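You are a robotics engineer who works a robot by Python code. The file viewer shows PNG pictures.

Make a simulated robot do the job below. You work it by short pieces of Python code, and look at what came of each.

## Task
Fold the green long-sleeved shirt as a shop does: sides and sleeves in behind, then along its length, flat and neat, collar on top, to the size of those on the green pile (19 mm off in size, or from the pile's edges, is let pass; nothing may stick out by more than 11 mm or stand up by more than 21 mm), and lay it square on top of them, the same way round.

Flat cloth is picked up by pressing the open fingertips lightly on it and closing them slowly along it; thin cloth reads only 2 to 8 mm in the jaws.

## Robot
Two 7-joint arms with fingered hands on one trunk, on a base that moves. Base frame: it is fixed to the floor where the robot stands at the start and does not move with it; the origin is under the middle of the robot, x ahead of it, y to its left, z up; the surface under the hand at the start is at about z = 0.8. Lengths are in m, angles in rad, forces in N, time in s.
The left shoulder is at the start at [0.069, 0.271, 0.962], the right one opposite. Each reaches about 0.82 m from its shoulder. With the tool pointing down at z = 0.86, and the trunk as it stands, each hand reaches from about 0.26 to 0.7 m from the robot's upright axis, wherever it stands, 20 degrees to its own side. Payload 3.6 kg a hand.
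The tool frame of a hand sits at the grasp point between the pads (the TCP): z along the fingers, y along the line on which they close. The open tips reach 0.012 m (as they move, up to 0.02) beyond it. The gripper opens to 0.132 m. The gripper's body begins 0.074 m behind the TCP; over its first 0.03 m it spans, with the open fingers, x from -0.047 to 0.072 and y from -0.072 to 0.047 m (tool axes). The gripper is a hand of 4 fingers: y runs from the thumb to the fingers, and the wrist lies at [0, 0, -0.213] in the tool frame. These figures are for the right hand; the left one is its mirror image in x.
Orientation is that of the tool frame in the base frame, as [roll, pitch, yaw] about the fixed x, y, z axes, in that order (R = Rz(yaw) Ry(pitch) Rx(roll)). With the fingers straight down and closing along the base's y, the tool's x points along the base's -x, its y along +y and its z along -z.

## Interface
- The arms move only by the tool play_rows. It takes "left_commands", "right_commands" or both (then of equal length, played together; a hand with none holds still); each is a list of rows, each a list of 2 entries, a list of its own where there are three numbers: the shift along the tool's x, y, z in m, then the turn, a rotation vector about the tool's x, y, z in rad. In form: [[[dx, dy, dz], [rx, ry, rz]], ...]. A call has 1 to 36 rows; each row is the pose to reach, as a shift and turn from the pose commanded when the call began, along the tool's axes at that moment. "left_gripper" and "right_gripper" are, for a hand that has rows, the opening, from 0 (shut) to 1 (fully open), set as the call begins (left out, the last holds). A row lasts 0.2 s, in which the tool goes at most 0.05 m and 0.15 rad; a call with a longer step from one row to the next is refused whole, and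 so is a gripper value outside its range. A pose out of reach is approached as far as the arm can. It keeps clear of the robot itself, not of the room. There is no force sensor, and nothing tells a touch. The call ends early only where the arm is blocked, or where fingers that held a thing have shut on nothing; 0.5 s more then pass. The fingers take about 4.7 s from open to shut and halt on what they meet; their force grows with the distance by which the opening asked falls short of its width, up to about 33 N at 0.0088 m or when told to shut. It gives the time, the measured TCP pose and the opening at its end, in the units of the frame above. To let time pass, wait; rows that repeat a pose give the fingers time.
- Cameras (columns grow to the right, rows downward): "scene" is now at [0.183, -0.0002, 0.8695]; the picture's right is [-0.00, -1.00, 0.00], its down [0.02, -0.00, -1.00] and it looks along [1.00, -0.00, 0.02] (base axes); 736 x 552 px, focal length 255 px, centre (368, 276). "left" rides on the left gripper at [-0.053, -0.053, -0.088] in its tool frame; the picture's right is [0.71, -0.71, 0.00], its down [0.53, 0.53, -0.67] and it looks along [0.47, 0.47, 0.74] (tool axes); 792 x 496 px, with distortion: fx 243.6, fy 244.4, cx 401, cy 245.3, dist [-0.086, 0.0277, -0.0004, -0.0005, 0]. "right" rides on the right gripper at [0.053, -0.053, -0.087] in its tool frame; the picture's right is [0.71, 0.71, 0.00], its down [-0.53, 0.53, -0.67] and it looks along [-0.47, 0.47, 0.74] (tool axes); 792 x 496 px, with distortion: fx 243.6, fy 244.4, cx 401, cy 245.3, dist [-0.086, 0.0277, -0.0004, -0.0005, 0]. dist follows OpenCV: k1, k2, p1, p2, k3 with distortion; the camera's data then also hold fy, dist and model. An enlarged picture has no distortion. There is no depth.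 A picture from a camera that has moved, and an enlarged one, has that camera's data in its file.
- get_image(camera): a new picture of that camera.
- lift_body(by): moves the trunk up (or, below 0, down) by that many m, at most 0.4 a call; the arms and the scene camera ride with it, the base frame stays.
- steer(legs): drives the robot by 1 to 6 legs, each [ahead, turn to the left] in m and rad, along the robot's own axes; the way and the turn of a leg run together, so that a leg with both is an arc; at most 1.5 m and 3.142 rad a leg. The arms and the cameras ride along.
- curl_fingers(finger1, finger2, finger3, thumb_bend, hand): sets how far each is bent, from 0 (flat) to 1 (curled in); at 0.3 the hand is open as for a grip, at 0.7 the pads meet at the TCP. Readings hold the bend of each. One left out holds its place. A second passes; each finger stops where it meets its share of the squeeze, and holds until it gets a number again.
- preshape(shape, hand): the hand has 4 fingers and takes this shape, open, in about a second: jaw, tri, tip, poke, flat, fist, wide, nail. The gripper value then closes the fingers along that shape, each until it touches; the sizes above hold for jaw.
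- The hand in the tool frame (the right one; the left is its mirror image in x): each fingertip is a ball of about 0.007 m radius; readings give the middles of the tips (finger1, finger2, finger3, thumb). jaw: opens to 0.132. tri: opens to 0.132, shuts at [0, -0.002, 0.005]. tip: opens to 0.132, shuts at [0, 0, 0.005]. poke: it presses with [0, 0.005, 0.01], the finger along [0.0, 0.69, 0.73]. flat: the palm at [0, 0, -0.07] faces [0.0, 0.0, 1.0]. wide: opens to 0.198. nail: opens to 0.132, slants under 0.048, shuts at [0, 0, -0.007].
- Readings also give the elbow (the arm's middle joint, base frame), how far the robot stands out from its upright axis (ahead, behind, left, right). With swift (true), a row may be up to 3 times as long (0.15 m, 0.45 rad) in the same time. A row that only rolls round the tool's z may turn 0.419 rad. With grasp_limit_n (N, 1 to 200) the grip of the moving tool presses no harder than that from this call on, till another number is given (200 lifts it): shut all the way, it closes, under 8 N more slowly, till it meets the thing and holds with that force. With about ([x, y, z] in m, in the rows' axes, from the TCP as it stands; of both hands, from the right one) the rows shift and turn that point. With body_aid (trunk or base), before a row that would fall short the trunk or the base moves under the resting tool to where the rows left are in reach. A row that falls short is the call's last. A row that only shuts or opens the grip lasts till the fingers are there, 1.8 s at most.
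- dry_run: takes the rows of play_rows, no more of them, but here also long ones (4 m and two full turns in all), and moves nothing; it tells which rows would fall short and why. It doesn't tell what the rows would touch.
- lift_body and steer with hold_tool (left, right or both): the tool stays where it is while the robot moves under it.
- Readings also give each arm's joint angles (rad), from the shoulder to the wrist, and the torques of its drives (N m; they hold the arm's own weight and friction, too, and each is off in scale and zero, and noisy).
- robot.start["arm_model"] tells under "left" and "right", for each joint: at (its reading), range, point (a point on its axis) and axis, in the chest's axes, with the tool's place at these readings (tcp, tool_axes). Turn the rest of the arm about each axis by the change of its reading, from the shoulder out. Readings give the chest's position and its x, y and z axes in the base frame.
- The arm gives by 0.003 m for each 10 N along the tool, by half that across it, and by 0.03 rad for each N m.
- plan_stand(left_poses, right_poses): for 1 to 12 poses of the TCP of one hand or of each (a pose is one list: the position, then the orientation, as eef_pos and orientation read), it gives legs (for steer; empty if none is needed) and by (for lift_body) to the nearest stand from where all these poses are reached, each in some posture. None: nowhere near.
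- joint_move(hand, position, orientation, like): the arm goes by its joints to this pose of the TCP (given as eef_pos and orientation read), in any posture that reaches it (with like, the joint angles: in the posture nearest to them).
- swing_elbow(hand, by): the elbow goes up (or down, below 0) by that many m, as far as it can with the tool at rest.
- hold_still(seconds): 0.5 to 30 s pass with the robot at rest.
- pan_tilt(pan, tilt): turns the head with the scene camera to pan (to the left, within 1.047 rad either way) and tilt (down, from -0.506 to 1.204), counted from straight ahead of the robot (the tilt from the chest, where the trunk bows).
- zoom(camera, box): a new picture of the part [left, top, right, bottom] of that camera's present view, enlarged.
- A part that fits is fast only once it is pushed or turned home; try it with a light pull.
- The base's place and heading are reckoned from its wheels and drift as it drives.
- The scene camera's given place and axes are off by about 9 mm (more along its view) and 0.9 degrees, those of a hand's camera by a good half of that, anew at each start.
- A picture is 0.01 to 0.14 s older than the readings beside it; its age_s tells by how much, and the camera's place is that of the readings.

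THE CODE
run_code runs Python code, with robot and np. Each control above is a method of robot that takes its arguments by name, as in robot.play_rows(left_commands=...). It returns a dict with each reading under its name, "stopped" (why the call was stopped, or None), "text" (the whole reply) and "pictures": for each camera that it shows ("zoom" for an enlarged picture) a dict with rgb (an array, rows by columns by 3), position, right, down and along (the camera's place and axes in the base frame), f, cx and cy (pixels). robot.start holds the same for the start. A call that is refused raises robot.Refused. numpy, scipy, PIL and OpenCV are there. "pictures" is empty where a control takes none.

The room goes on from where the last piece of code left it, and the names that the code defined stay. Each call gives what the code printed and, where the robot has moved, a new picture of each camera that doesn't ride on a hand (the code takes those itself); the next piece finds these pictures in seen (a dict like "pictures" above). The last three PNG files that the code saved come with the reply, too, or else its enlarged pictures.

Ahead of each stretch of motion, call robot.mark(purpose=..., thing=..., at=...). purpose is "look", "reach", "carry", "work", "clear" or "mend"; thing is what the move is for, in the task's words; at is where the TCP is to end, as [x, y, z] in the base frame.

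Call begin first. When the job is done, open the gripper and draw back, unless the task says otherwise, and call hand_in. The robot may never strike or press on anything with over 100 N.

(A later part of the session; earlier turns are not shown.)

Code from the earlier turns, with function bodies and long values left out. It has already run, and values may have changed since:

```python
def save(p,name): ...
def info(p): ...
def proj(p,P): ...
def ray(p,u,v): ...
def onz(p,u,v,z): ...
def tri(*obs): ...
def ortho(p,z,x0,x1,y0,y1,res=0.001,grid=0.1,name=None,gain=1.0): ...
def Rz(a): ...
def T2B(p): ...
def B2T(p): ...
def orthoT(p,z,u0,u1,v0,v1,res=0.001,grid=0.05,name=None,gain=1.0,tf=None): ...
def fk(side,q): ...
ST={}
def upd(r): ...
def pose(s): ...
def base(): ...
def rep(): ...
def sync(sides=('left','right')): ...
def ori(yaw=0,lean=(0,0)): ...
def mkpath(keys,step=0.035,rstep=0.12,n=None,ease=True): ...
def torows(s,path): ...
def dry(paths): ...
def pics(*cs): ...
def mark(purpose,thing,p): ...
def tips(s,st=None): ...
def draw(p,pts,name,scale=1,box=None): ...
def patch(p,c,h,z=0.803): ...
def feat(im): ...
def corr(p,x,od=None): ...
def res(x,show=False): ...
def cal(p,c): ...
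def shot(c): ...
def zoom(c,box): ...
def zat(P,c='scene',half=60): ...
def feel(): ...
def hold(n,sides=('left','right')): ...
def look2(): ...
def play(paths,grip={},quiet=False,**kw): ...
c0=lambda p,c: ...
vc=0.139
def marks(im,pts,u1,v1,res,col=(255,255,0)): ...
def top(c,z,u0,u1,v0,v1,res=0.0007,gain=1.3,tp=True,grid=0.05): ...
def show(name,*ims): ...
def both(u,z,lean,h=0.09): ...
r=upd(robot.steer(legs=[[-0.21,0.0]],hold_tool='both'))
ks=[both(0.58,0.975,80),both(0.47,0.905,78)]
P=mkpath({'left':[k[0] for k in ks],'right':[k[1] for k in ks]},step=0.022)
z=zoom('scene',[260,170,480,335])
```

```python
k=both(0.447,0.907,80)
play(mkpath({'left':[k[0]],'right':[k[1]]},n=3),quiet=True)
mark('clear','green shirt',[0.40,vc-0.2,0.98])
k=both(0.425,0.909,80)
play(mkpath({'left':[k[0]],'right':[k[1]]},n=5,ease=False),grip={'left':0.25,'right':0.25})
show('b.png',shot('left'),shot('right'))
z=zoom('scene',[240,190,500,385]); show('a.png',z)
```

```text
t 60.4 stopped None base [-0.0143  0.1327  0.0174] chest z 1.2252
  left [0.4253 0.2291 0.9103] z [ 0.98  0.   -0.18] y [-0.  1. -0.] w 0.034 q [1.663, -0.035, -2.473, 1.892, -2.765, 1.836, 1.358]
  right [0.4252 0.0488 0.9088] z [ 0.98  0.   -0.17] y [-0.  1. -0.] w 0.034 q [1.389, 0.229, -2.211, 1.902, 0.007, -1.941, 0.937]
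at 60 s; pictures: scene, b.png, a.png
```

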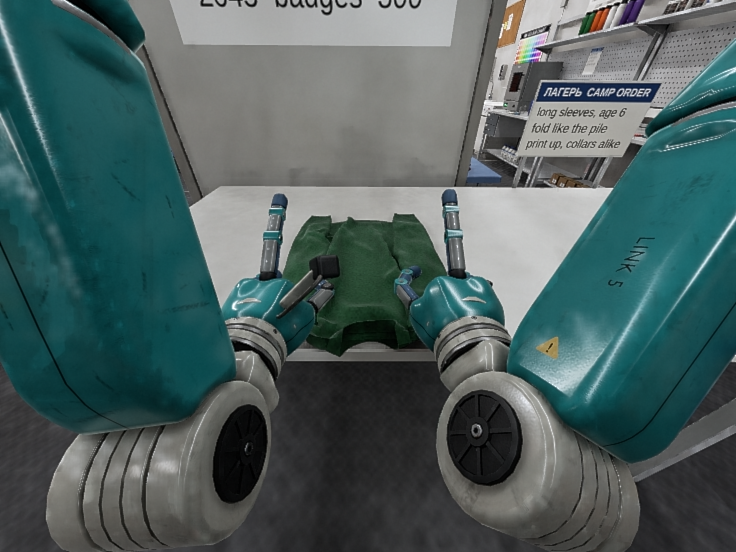

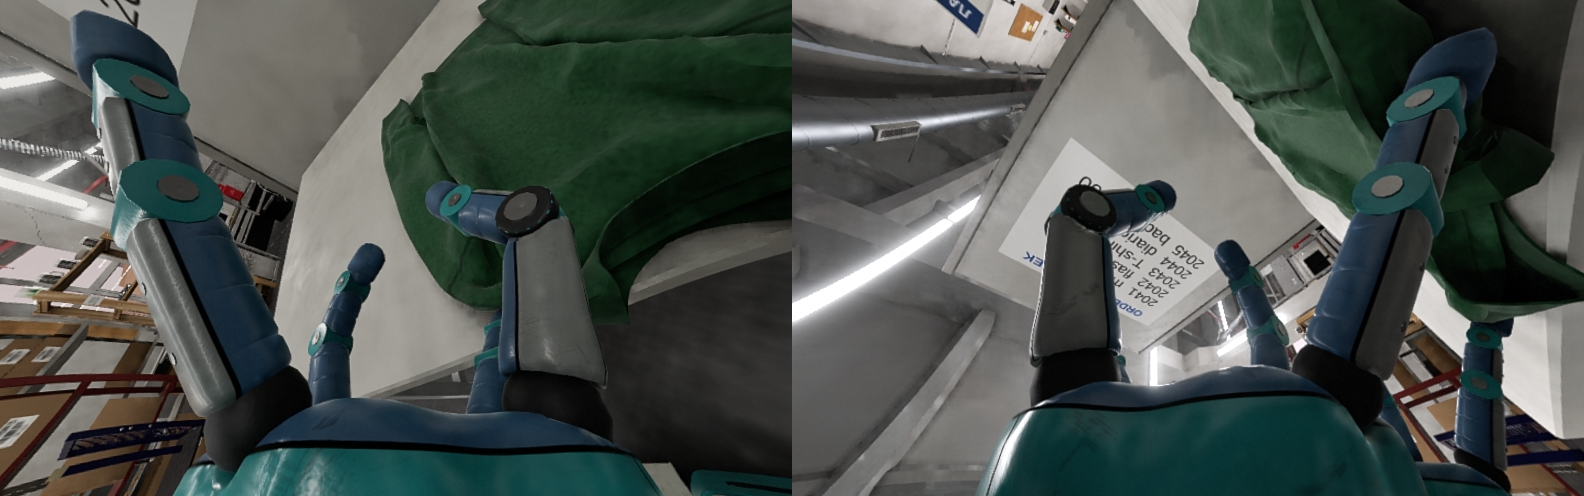

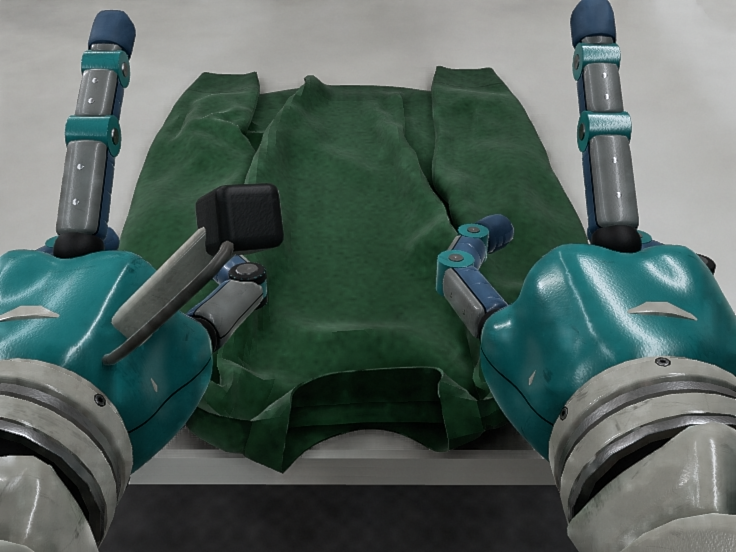

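```python
P=mkpath({'left':[([0.425,vc+0.11,0.96],ori(0,(68,0))),([0.40,vc+0.25,1.06],ori(0))],'right':[([0.425,vc-0.11,0.96],ori(0,(68,0))),([0.40,vc-0.25,1.06],ori(0))]},step=0.04,rstep=0.135)
dry(P); play(P)
mark('reach','green shirt',[0.62,vc-0.25,1.06])
r=upd(robot.steer(legs=[[0.22,-0.017]])); sync(); rep()
sA=shot('scene'); rA=shot('right'); lA=shot('left')
z=zoom('scene',[170,230,570,552]); show('a.png',z)
show('c.png',top(sA,0.808,0.35,0.92,-0.1,0.38,0.0007),top(rA,0.808,0.35,0.92,-0.1,0.38,0.0007))
show('b.png',lA,rA)
```

```text
DRY 12 every row is in reach
left fingertips at the last pose, as now bent (base frame): [[0.397, 0.49, 1.071], [0.298, 0.492, 1.056], [0.215, 0.448, 1.065], [0.308, 0.446, 1.056]]
right fingertips at the last pose, as now bent (base frame): [[0.322, -0.04, 1.07], [0.41, 0.004, 1.055], [0.509, 0.003, 1.07], [0.421, -0.042, 1.055]]
t 63.3 stopped None base [-0.0143  0.1327  0.0174] chest z 1.2257
  left [0.4    0.3887 1.0614] z [ 0. -0. -1.] y [-0.  1. -0.] w 0.034 q [2.142, 1.079, -2.201, 1.972, -1.094, 0.981, -0.642]
  right [ 0.4    -0.1112  1.0596] z [-0.  0. -1.] y [-0.  1.  0.] w 0.034 q [1.922, 1.185, -1.902, 2.011, 1.892, -1.161, -0.518]
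t 65.4 stopped None base [ 0.2046  0.1345 -0.0006] chest z 1.2258
  left [0.6238 0.3858 1.0606] z [-0. -0. -1.] y [ 0.01  1.   -0.  ] w 0.034 q [2.138, 1.077, -2.197, 1.965, -1.087, 0.986, -0.648]
  right [ 0.6158 -0.1136  1.0595] z [-0. -0. -1.] y [ 0.01  1.   -0.  ] w 0.034 q [1.923, 1.183, -1.902, 2.011, 1.892, -1.162, -0.517]
at 65 s; pictures: scene, a.png, c.png, b.png
```

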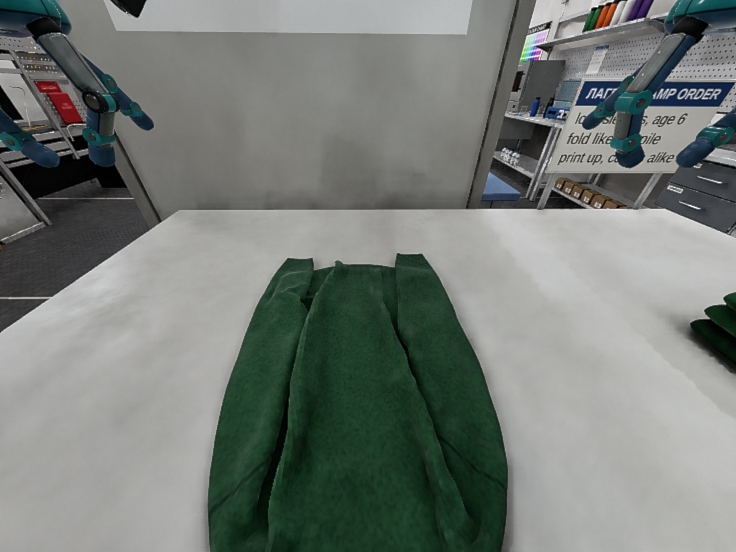

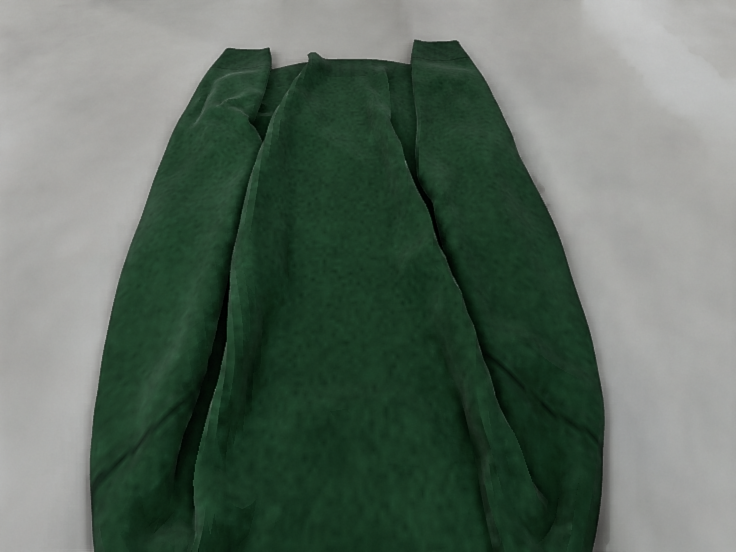

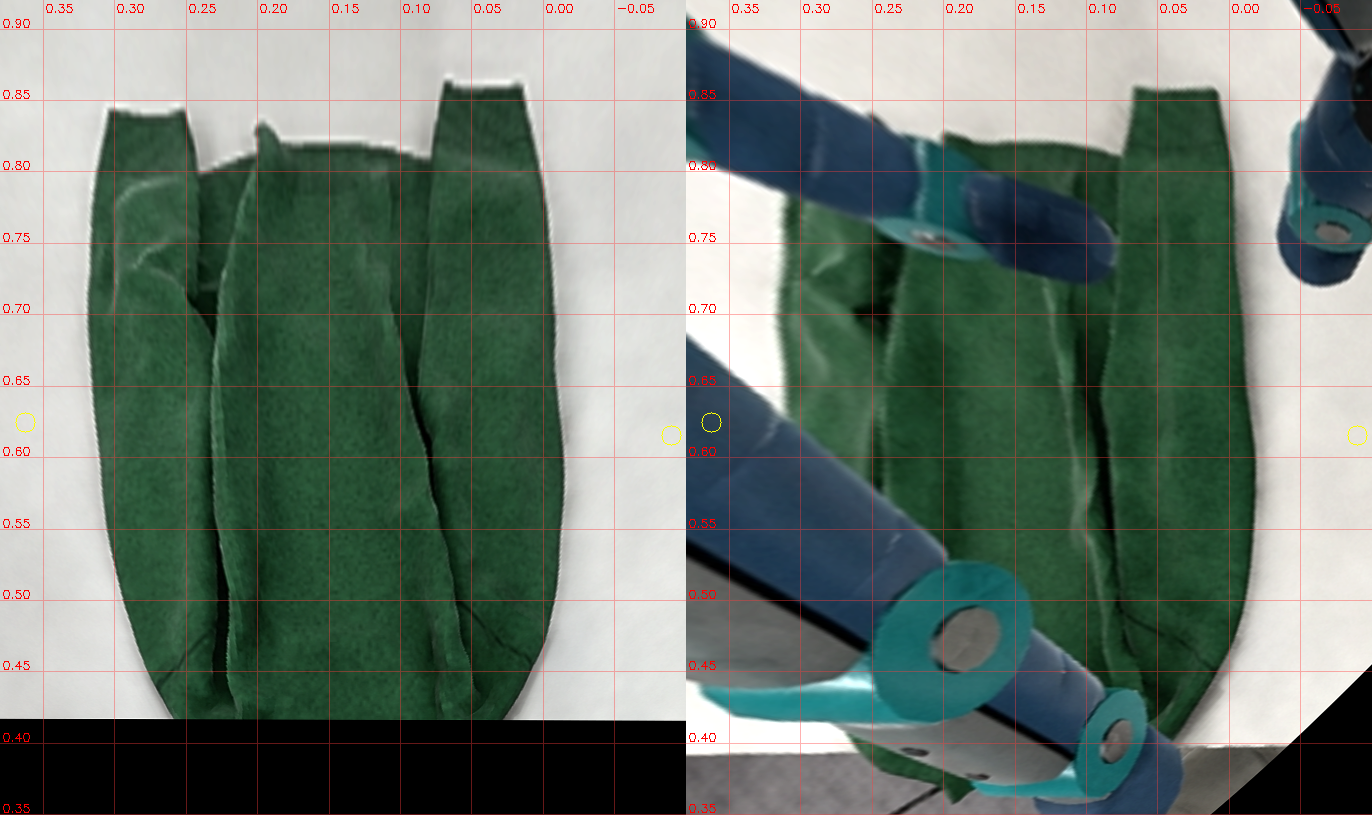

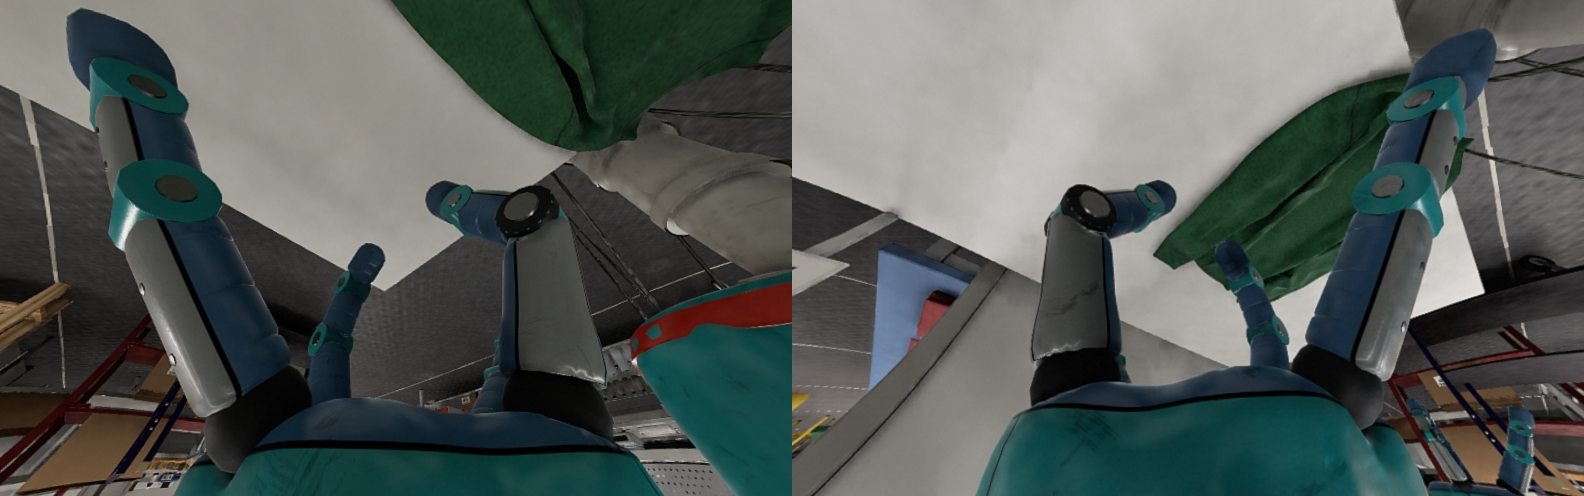

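```python
mark('look','green shirt',pose('right')[0])
upd(robot.pan_tilt(pan=0.0,tilt=0.92))
sB=shot('scene')
z=zat([0.78,0.16,0.81],half=95); show('a.png',np.clip(z['rgb']*1.6,0,255).astype(np.uint8))
z=zat([0.44,0.16,0.81],half=190); show('b.png',np.clip(z['rgb']*1.6,0,255).astype(np.uint8))
zr=zoom('right',[350,60,700,320]); show('c.png',np.clip(zr['rgb']*1.6,0,255).astype(np.uint8))
```

```text
at 67 s; pictures: scene, a.png, b.png, c.png
```

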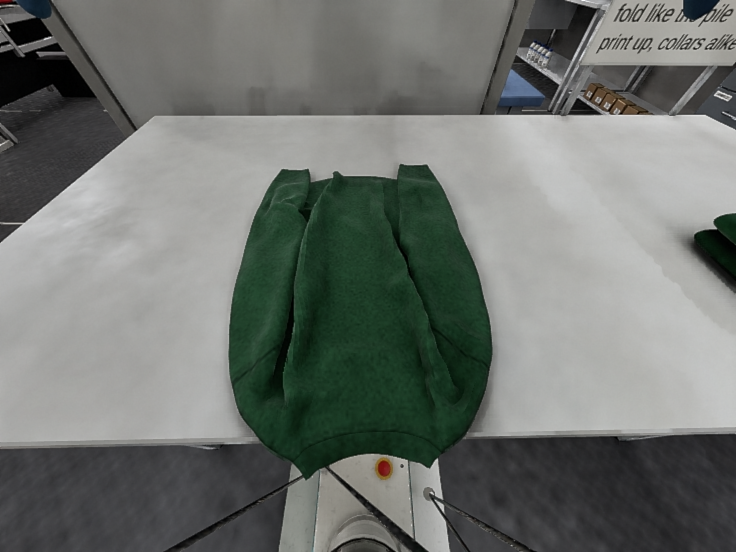

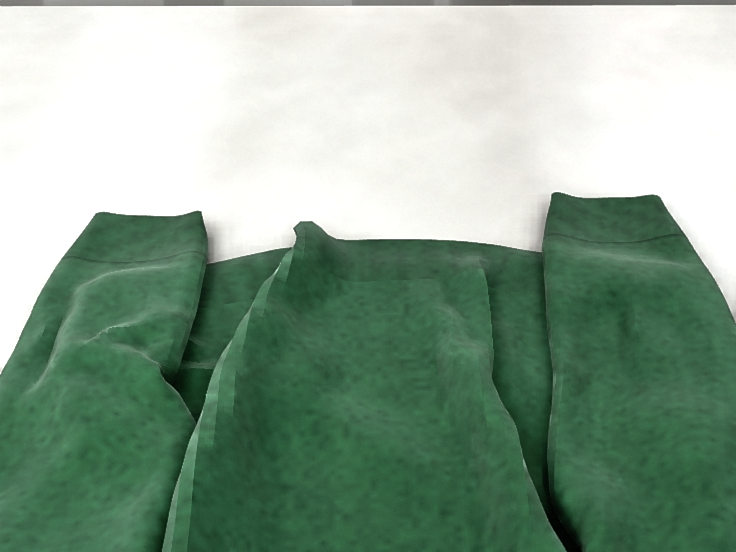

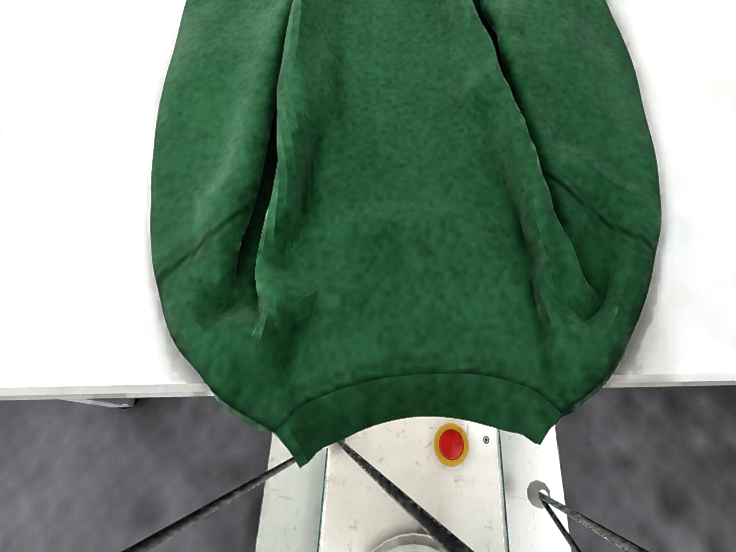

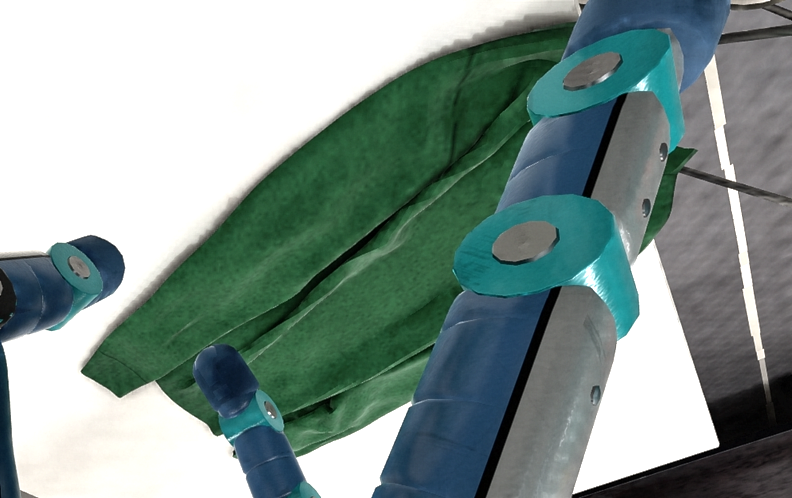

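```python
print(B2T(sB['position']))
mark('reach','cuffs of the green shirt',[0.83,0.042,0.81])
upd(robot.steer(legs=[[0.036,0.04]])); upd(robot.lift_body(by=-0.08)); sync(); rep()
gl=np.array([0.818,0.278]); gr=np.array([0.832,0.043])
P=mkpath({'left':[([0.80,0.29,0.885],ori(0,(5,0))),([*gl,0.835],ori(0,(4,0)))],'right':[([0.81,0.03,0.885],ori(0,(5,0))),([*gr,0.835],ori(0,(4,0)))]},step=0.04)
r=dry(P)
Q={s:P[s]+[(P[s][-1][0]-[0,0,0.027],P[s][-1][1])] for s in P}; r=dry(Q)
```

```text
[0.3692 0.1343 1.077 ]
t 69.5 stopped None base [0.2378 0.138  0.0434] chest z 1.1457
  left [0.6471 0.4014 0.9815] z [-0. -0. -1.] y [-0.03  1.   -0.  ] w 0.034 q [1.637, 1.206, -1.496, 1.997, -1.367, 1.386, -0.487]
  right [ 0.6607 -0.098   0.9808] z [ 0. -0. -1.] y [-0.03  1.   -0.  ] w 0.034 q [1.408, 1.189, -1.203, 2.028, 1.684, -1.548, -0.422]
DRY 9 every row is in reach
left fingertips at the last pose, as now bent (base frame): [[0.829, 0.476, 0.852], [0.731, 0.478, 0.83], [0.642, 0.433, 0.838], [0.742, 0.433, 0.83]]
right fingertips at the last pose, as now bent (base frame): [[0.709, 0.207, 0.837], [0.798, 0.251, 0.829], [0.895, 0.25, 0.85], [0.808, 0.205, 0.829]]
DRY 10 every row is in reach
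left fingertips at the last pose, as now bent (base frame): [[0.829, 0.476, 0.825], [0.731, 0.479, 0.803], [0.642, 0.433, 0.811], [0.742, 0.433, 0.803]]
right fingertips at the last pose, as now bent (base frame): [[0.709, 0.207, 0.81], [0.798, 0.251, 0.802], [0.895, 0.25, 0.823], [0.808, 0.205, 0.802]]
at 70 s; pictures: scene
```

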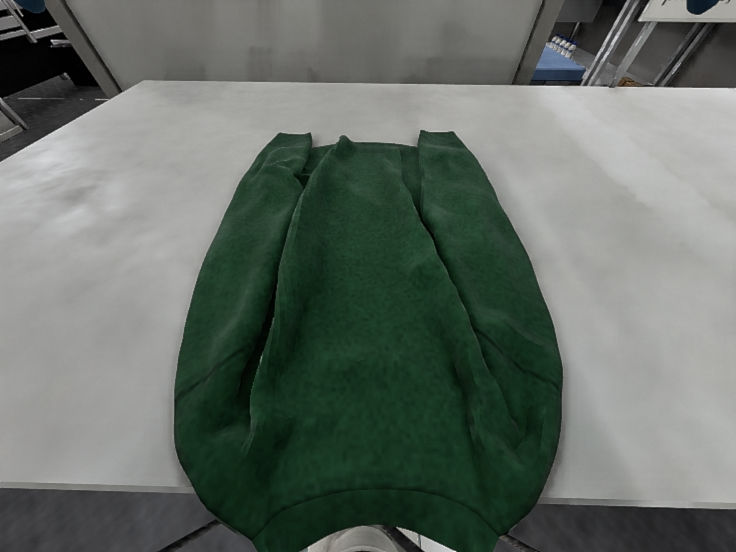

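```python
P=mkpath({'left':[([0.80,0.29,0.885],ori(0,(2,0))),([*gl,0.835],ori(0,(2,0)))],'right':[([0.81,0.03,0.885],ori(0,(2,0))),([*gr,0.835],ori(0,(2,0)))]},step=0.04)
Q={s:P[s]+[(P[s][-1][0]-[0,0,0.027],P[s][-1][1])] for s in P}; r=dry(Q)
if 'every row' in r['text']:
    play(P)
    for s in('left','right'):
        print(ST[s+'_fingertips'],ST[s+'_bend'])
        upd(robot.curl_fingers(finger1=0.0,finger3=0.0,hand=s)); print(ST[s+'_fingertips'],ST[s+'_bend'],ST[s+'_shape'])
    show('b.png',top('left',0.803,0.72,0.9,0.15,0.38,0.0004),top('right',0.803,0.72,0.9,-0.06,0.17,0.0004))
    show('a.png',shot('left'),shot('right'))
```

```text
DRY 10 every row is in reach
left fingertips at the last pose, as now bent (base frame): [[0.829, 0.477, 0.821], [0.731, 0.478, 0.803], [0.642, 0.433, 0.814], [0.742, 0.433, 0.803]]
right fingertips at the last pose, as now bent (base frame): [[0.709, 0.207, 0.813], [0.798, 0.251, 0.802], [0.896, 0.25, 0.82], [0.808, 0.205, 0.802]]
t 71.7 stopped None base [0.2378 0.1379 0.0454] chest z 1.1455
  left [0.8194 0.2791 0.835 ] z [ 0.03  0.   -1.  ] y [-0.  1.  0.] w 0.034 q [1.473, 0.405, -1.546, 0.899, -1.487, 1.264, -0.838]
  right [0.8331 0.0431 0.8344] z [ 0.03 -0.   -1.  ] y [ 0.  1. -0.] w 0.034 q [1.384, 0.374, -1.323, 0.857, 1.452, -1.374, -0.775]
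[[-0.0957, -0.0002, -0.0097], [0.0002, 0.0235, 0.0049], [0.0963, -0.0004, -0.0097], [-0.0006, -0.0234, 0.0045]] [0.05, 0.6, 0.06, 0.6]
[[-0.0977, 0.0004, -0.0118], [0.0002, 0.0235, 0.0049], [0.0987, 0.0003, -0.0115], [-0.0006, -0.0234, 0.0045]] [0.01, 0.6, 0.02, 0.6] fingers
[[0.0954, -0.0009, -0.0087], [0.0007, 0.0233, 0.0058], [-0.0958, -0.0004, -0.0098], [-0.0002, -0.0242, 0.0051]] [0.05, 0.6, 0.05, 0.6]
[[0.0981, 0.0001, -0.0113], [0.0007, 0.0233, 0.0058], [-0.0994, -0.0002, -0.0123], [-0.0002, -0.0242, 0.0051]] [0.0, 0.6, 0.0, 0.6] fingers
at 74 s; pictures: scene, b.png, a.png
```

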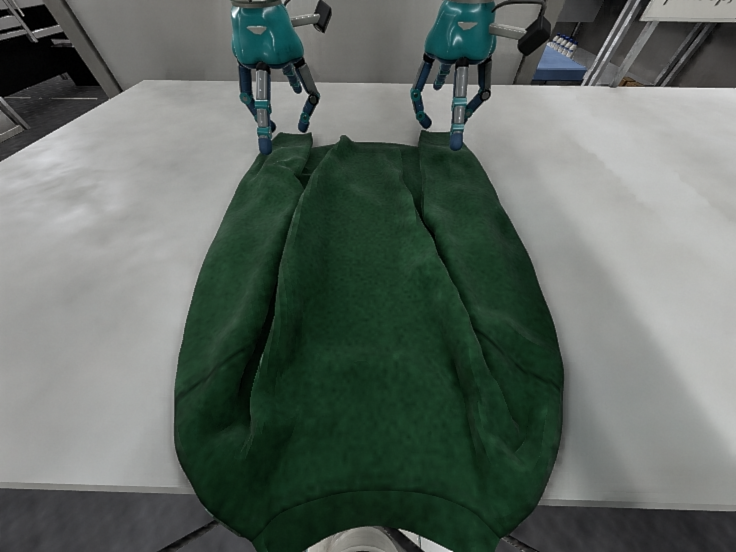

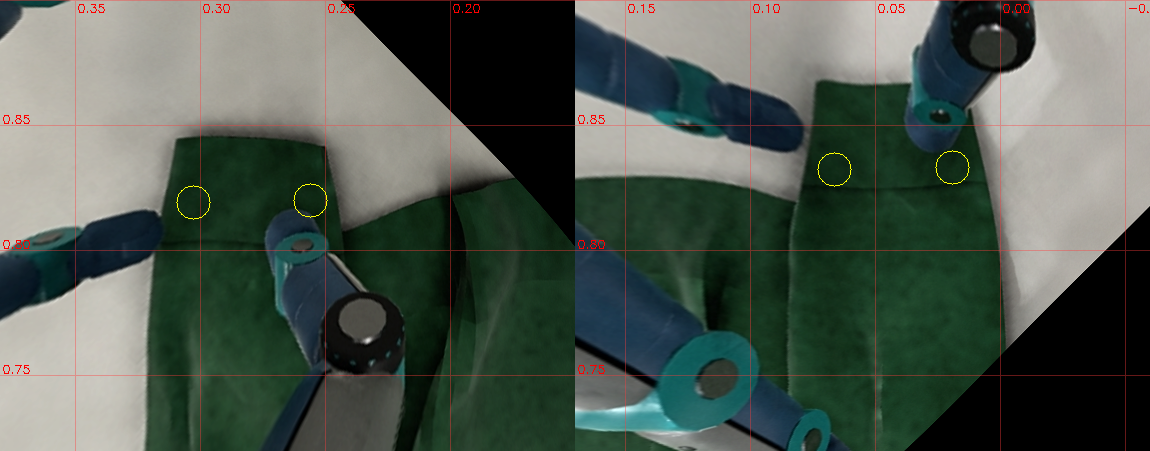

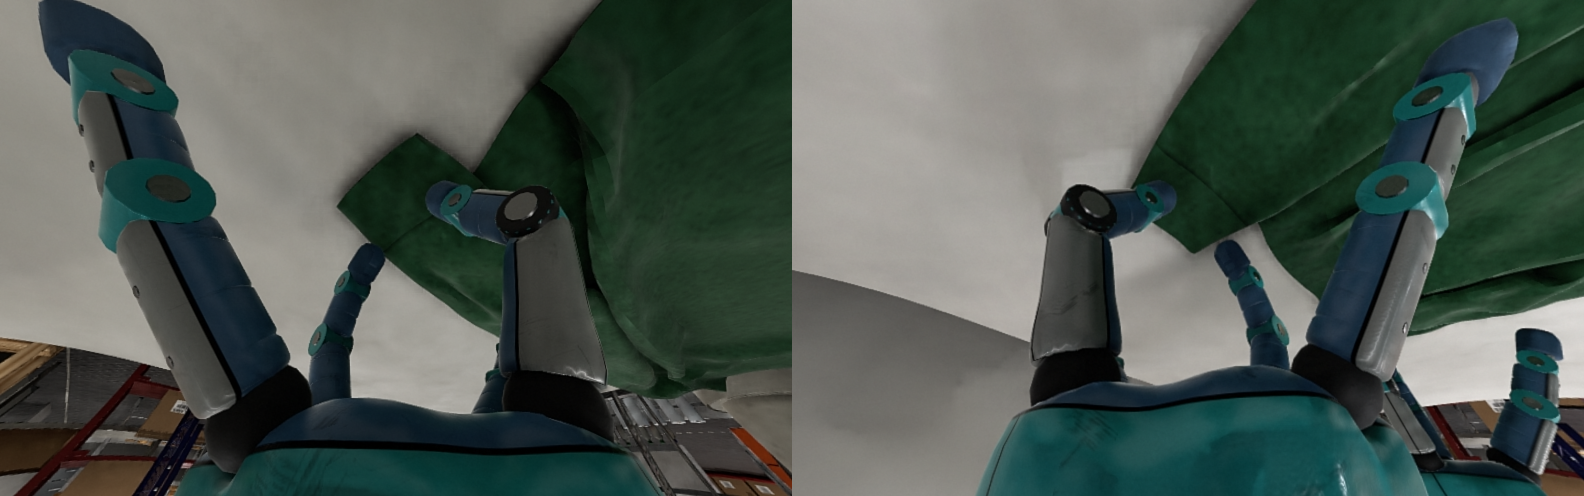

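```python
gl=np.array([0.824,0.279]); gr=np.array([0.840,0.043])
P=mkpath({'left':[([*gl,0.8115],ori(0,(2,0)))],'right':[([*gr,0.809],ori(0,(2,0)))]},n=3); play(P,quiet=True); feel()
for s in('left','right'):
    r=upd(robot.curl_fingers(finger2=0.8,thumb_bend=0.8,hand=s)); print(ST[s+'_fingertips'],ST[s+'_bend'],ST['time'])
feel(); look2()
```

```text
left cmd [0.824  0.279  0.8115] err [1.2 0.2 4.2] tips [[22.8, 3.9], [-21.6, 4.7]] w 0.0868 tq [12.12, 4.55, 2.49, -0.61]
  right cmd [0.84  0.043 0.809] err [0.4 0.8 2.8] tips [[22.2, 4.6], [-22.2, 4.2]] w 0.0871 tq [17.32, 3.26, 1.58, -0.19]
[[-0.0977, 0.0004, -0.0118], [-0.0001, 0.0107, 0.0022], [0.0987, 0.0003, -0.0115], [-0.0004, -0.0034, 0.0022]] [0.01, 0.69, 0.02, 0.68] 75.8
[[0.0981, 0.0001, -0.0113], [-0.0004, 0.0095, 0.0027], [-0.0994, -0.0002, -0.0123], [-0.0004, -0.0044, 0.0012]] [0.0, 0.7, 0.0, 0.68] 76.8
  left cmd [0.824  0.279  0.8115] err [1.4 0.6 2. ] tips [[10.7, 2.2], [-3.4, 2.2]] w 0.0842 tq [13.8, 3.77, 3.49, -0.64]
  right cmd [0.84  0.043 0.809] err [0.5 0.6 0.5] tips [[9.5, 2.7], [-4.4, 1.2]] w 0.0842 tq [19.18, 4.02, 2.14, -0.03]
at 77 s; pictures: scene, a.png, b.png
```

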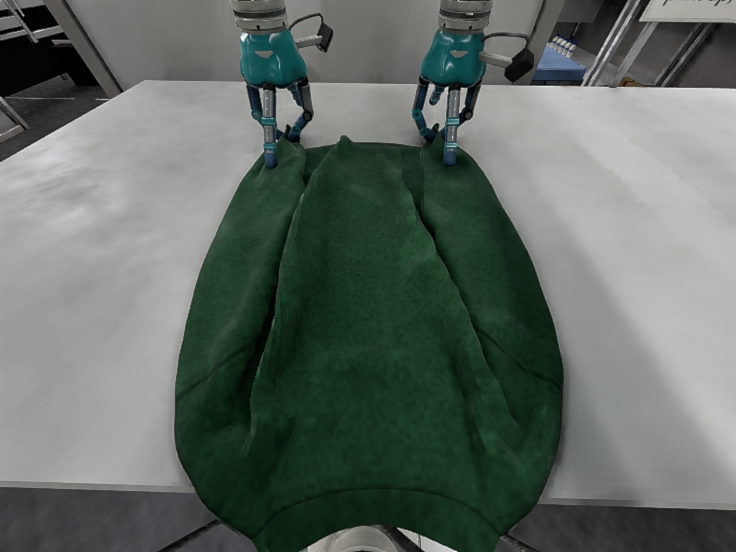

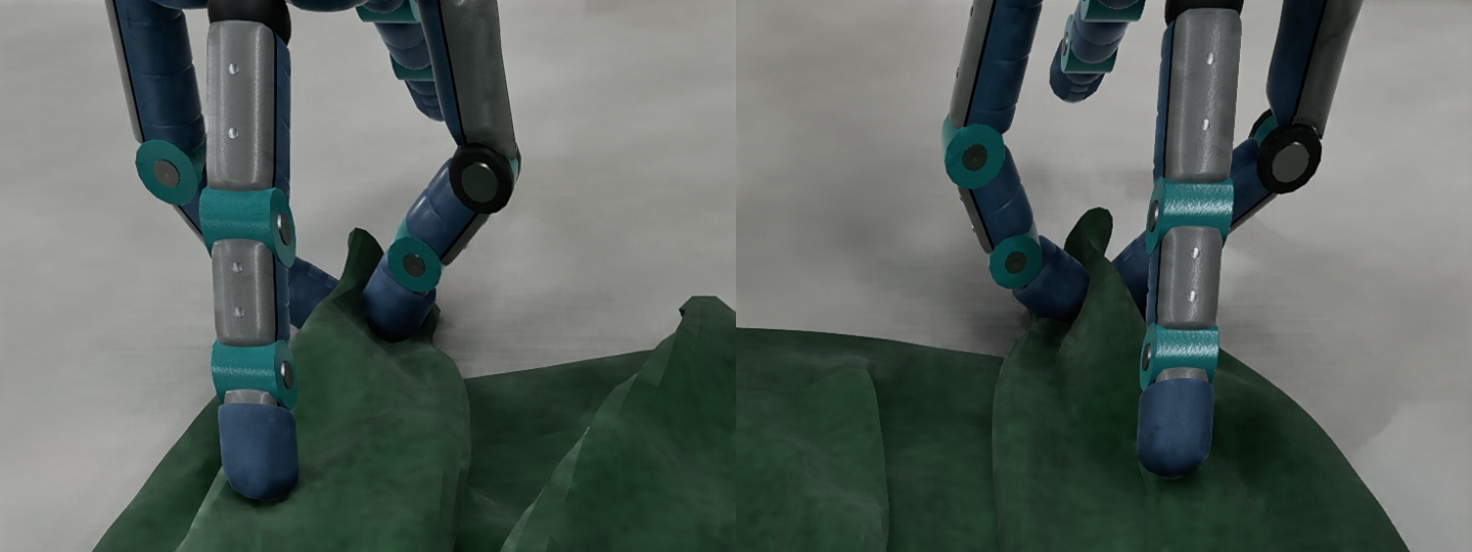

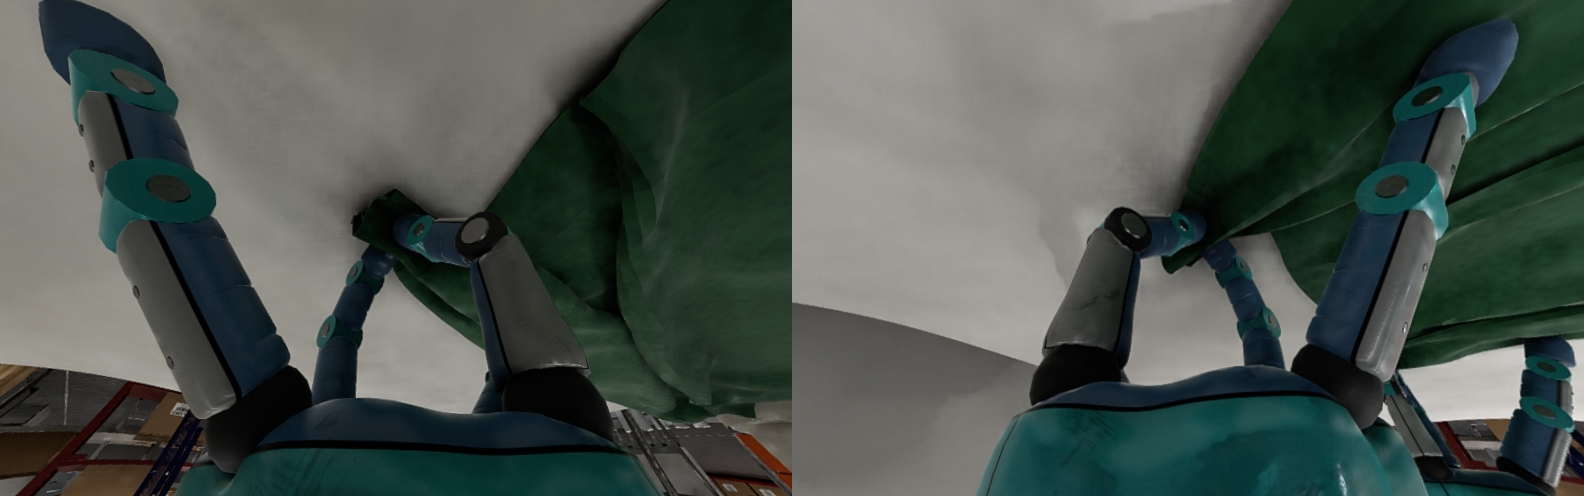

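```python
vc=0.15
mark('work','sleeves of the green shirt',[0.675,vc-0.44,0.835])
P=mkpath({'left':[([0.815,0.295,0.845],ori(3)),([0.775,vc+0.30,0.855],ori(28)),([0.675,vc+0.44,0.835],ori(50))],'right':[([0.825,0.02,0.845],ori(-3)),([0.775,vc-0.30,0.855],ori(-28)),([0.675,vc-0.44,0.835],ori(-50))]},step=0.028)
dry(P); play(P)
show('c.png',top('scene',0.805,0.35,0.92,-0.35,0.65,0.0008,gain=1.5))
show('a.png',shot('left'),shot('right'))
```

```text
DRY 16 every row is in reach
left fingertips at the last pose, as now bent (base frame): [[0.571, 0.814, 0.847], [0.517, 0.732, 0.833], [0.482, 0.639, 0.845], [0.529, 0.725, 0.833]]
right fingertips at the last pose, as now bent (base frame): [[0.645, -0.072, 0.845], [0.729, -0.123, 0.832], [0.802, -0.191, 0.846], [0.721, -0.134, 0.832]]
t 80.5 stopped None base [0.2379 0.1379 0.0454] chest z 1.1456
  left [0.6754 0.5903 0.8349] z [ 0.  0. -1.] y [-0.76  0.65 -0.  ] w 0.0842 q [1.269, 1.354, -1.604, 1.644, -1.496, 1.098, -0.216]
  right [ 0.6746 -0.2899  0.8348] z [-0.  0. -1.] y [0.77 0.64 0.  ] w 0.0842 q [0.995, 1.45, -1.288, 1.789, 1.534, -1.183, -0.087]
at 81 s; pictures: scene, c.png, a.png
```

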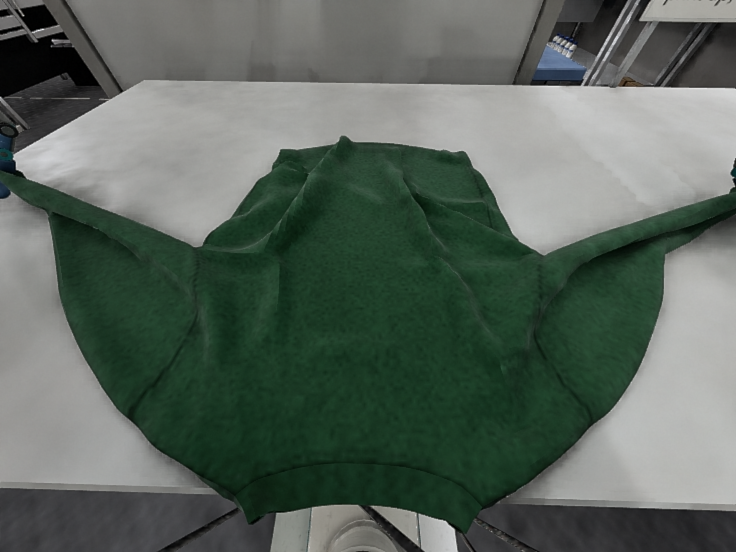

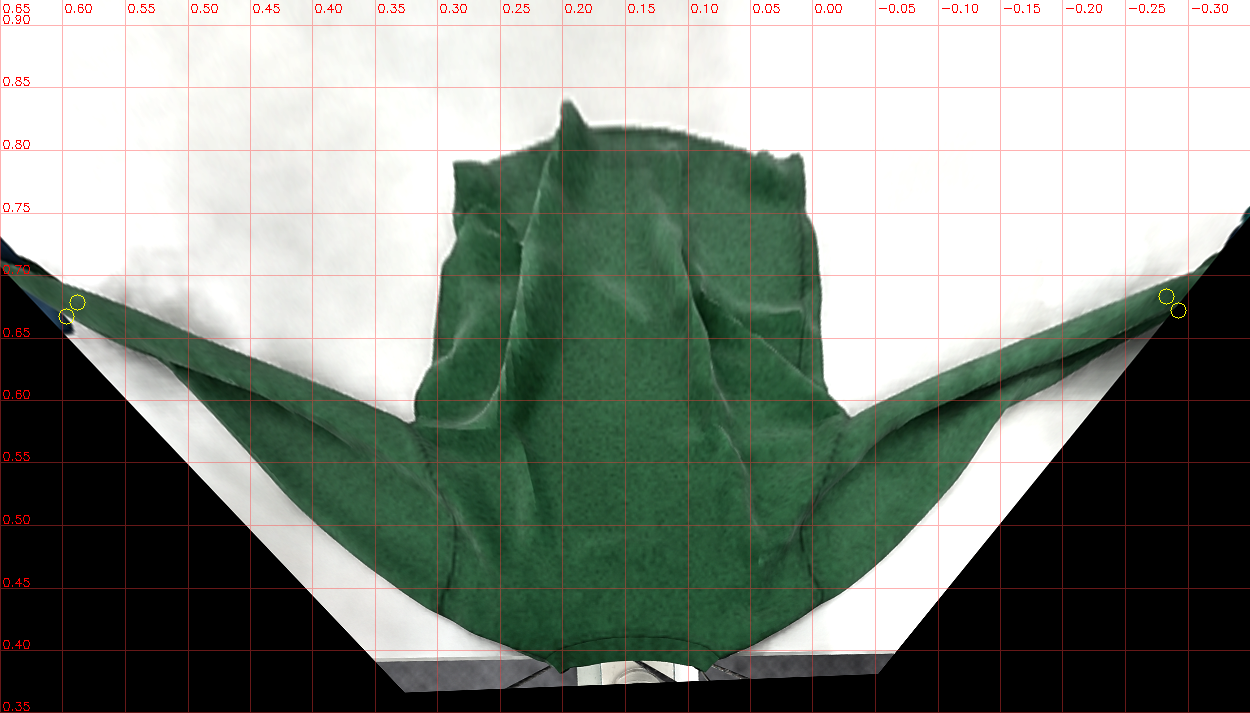

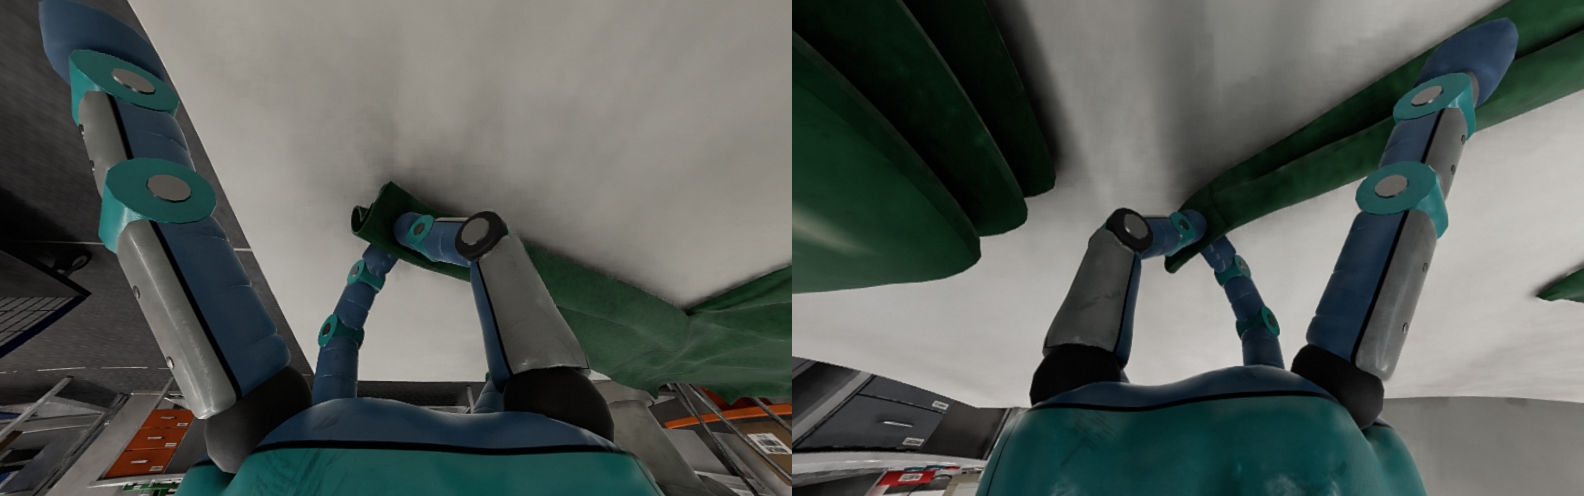

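```python
mark('work','sleeves of the green shirt',[0.655,-0.30,0.82])
P=mkpath({'left':[([0.648,0.622,0.822],ori(58))],'right':[([0.655,-0.300,0.82],ori(-58))]},n=5); play(P)
mark('clear','sleeves of the green shirt',[0.68,-0.27,0.90])
def curl(s,**k):
    r=upd(robot.curl_fingers(hand=s,**k)); f=np.array(ST[s+'_fingertips']); print(' curl',s,(f[[1,3],1:]*1000).round(1).tolist(),ST[s+'_bend'],r['stopped'] or '')
for s in('left','right'): curl(s,finger2=0.585,thumb_bend=0.585)
mark('reach','hem corners of the green shirt',[0.775,0.025,0.81])
P=mkpath({'left':[([0.655,0.615,0.87],ori(55)),([0.76,0.33,0.88],ori(5)),([0.768,0.272,0.845],ori(0))],'right':[([0.665,-0.29,0.87],ori(-55)),([0.76,-0.03,0.88],ori(-5)),([0.775,0.025,0.845],ori(0))]},step=0.04)
dry(P); play(P)
show('c.png',top('scene',0.805,0.35,0.92,-0.35,0.65,0.0008,gain=1.5))
show('b.png',top('left',0.805,0.66,0.86,0.15,0.38,0.0004,gain=1.6),top('right',0.805,0.66,0.86,-0.06,0.17,0.0004,gain=1.6))
show('a.png',shot('left'),shot('right'))
```

```text
t 81.8 stopped None base [0.2379 0.1379 0.0454] chest z 1.1456
  left [0.6487 0.6224 0.8223] z [-0.  0. -1.] y [-0.85  0.53  0.  ] w 0.0842 q [1.211, 1.436, -1.616, 1.672, -1.497, 1.044, -0.14]
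  right [ 0.6552 -0.2994  0.8196] z [-0.  0. -1.] y [ 0.85  0.53 -0.  ] w 0.0842 q [0.941, 1.487, -1.297, 1.831, 1.511, -1.131, 0.056]
 curl left [[26.1, 4.8], [-26.5, 4.9]] [0.01, 0.58, 0.02, 0.58] 
 curl right [[25.9, 4.4], [-26.2, 6.1]] [0.0, 0.58, 0.0, 0.59] 
DRY 13 every row is in reach
left fingertips at the last pose, as now bent (base frame): [[0.784, 0.46, 0.857], [0.683, 0.463, 0.84], [0.593, 0.416, 0.855], [0.695, 0.412, 0.84]]
right fingertips at the last pose, as now bent (base frame): [[0.656, 0.177, 0.855], [0.745, 0.224, 0.839], [0.848, 0.22, 0.856], [0.757, 0.173, 0.838]]
t 86.9 stopped None base [0.2378 0.1379 0.0454] chest z 1.1448
  left [0.7696 0.2722 0.8444] z [ 0.  0. -1.] y [-0.  1.  0.] w 0.0881 q [1.484, 0.529, -1.548, 1.222, -1.513, 1.278, -0.634]
  right [0.7761 0.0252 0.8447] z [ 0. -0. -1.] y [ 0.  1. -0.] w 0.0881 q [1.342, 0.571, -1.323, 1.281, 1.447, -1.417, -0.553]
at 87 s; pictures: scene, c.png, b.png, a.png
```

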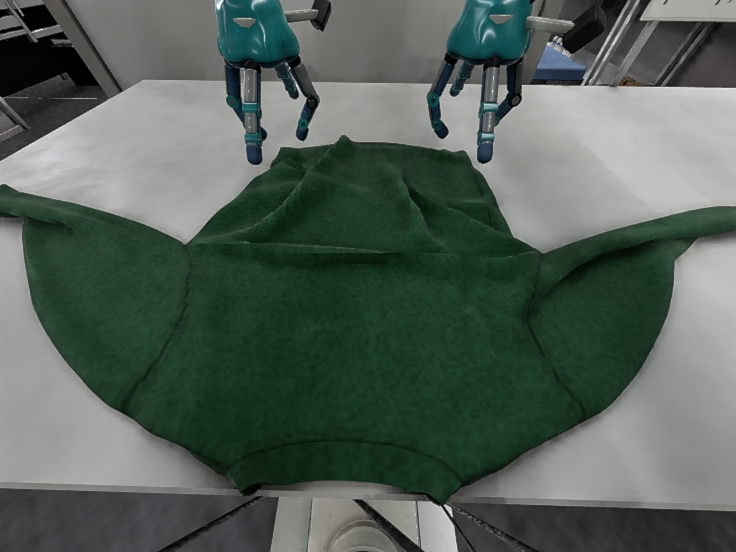

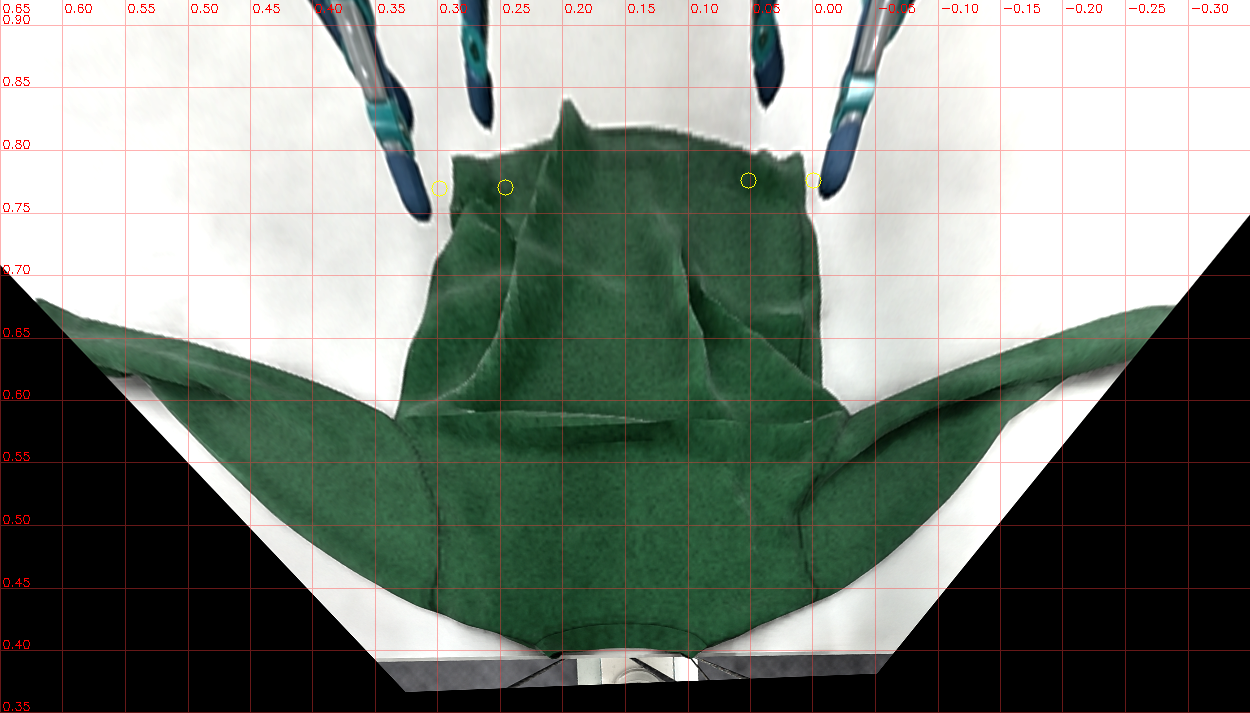

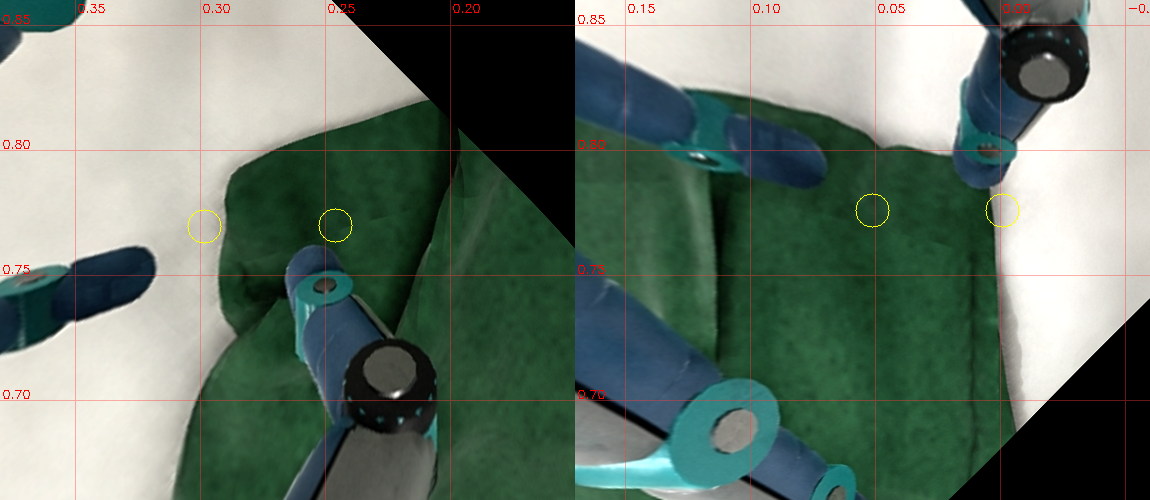

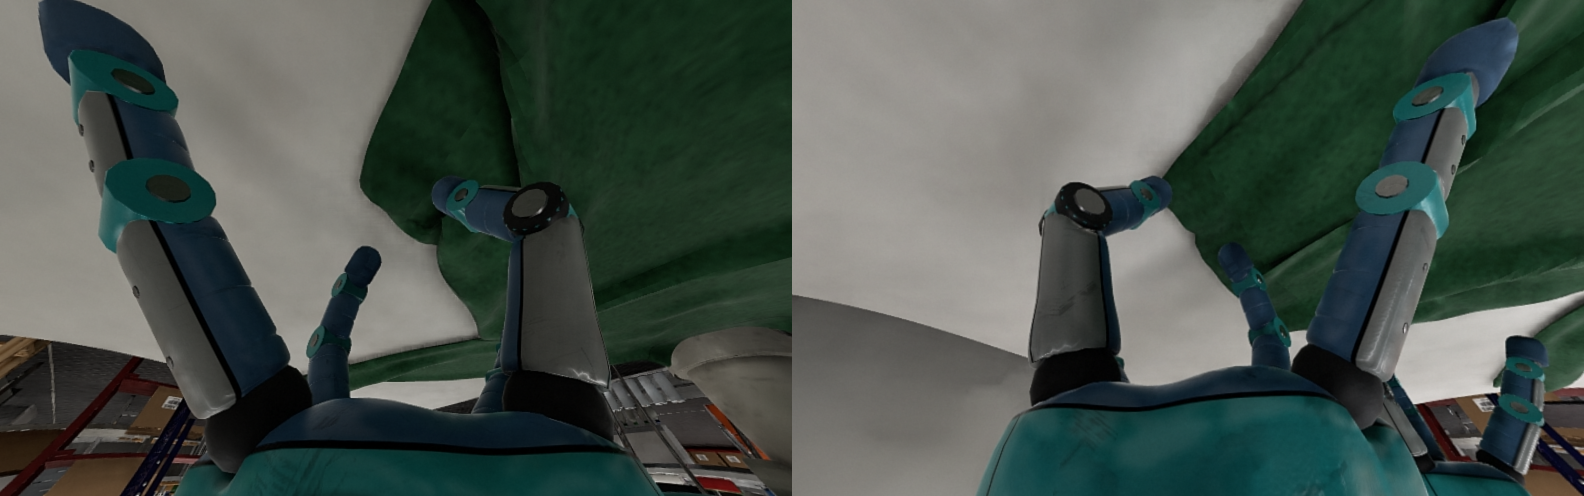

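```python
vc=0.153
gl=np.array([0.777,0.262]); gr=np.array([0.781,0.031])
P=mkpath({'left':[([*gl,0.8115],ori(0))],'right':[([*gr,0.809],ori(0))]},n=3); play(P,quiet=True); feel()
for s in('left','right'): curl(s,finger2=0.8,thumb_bend=0.8)
look2()
mark('work','hem of the green shirt',[0.838,vc-0.148,0.825])
P=mkpath({'left':[([0.782,0.268,0.832],ori(0,(2,0))),([0.836,vc+0.143,0.828],ori(0,(8,0)))],'right':[([0.786,0.028,0.83],ori(0,(2,0))),([0.836,vc-0.143,0.826],ori(0,(8,0)))]},step=0.015)
dry(P); play(P)
show('c.png',top('scene',0.805,0.35,0.92,-0.35,0.65,0.0008,gain=1.5))
show('b.png',shot('left'),shot('right'))
```

```text
left cmd [0.777  0.262  0.8115] err [1.2 0.2 3.8] tips [[27.1, 5.0], [-24.7, 4.2]] w 0.0874 tq [11.83, 4.05, 3.16, -0.15]
  right cmd [0.781 0.031 0.809] err [1.2 1.1 2.7] tips [[23.7, 4.1], [-26.2, 6.1]] w 0.0881 tq [16.28, 3.72, 2.74, -0.54]
 curl left [[15.8, 3.7], [3.3, -1.7]] [0.01, 0.65, 0.02, 0.75] 
 curl right [[12.9, 1.6], [-2.2, 2.9]] [0.0, 0.68, 0.0, 0.71] 
DRY 8 every row is in reach
left fingertips at the last pose, as now bent (base frame): [[0.842, 0.498, 0.854], [0.746, 0.492, 0.825], [0.653, 0.454, 0.825], [0.749, 0.48, 0.83]]
right fingertips at the last pose, as now bent (base frame): [[0.718, 0.175, 0.823], [0.811, 0.21, 0.823], [0.908, 0.219, 0.851], [0.815, 0.195, 0.823]]
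t 91.7 stopped None base [0.2378 0.1379 0.0454] chest z 1.1457
  left [0.8375 0.2949 0.8277] z [ 0.14 -0.   -0.99] y [-0.  1. -0.] w 0.0838 q [1.447, 0.454, -1.548, 0.955, -1.578, 1.166, -0.806]
  right [0.8374 0.0115 0.8252] z [ 0.14  0.   -0.99] y [0. 1. 0.] w 0.0842 q [1.332, 0.513, -1.344, 1.072, 1.36, -1.274, -0.684]
at 92 s; pictures: scene, a.png, c.png, b.png
```

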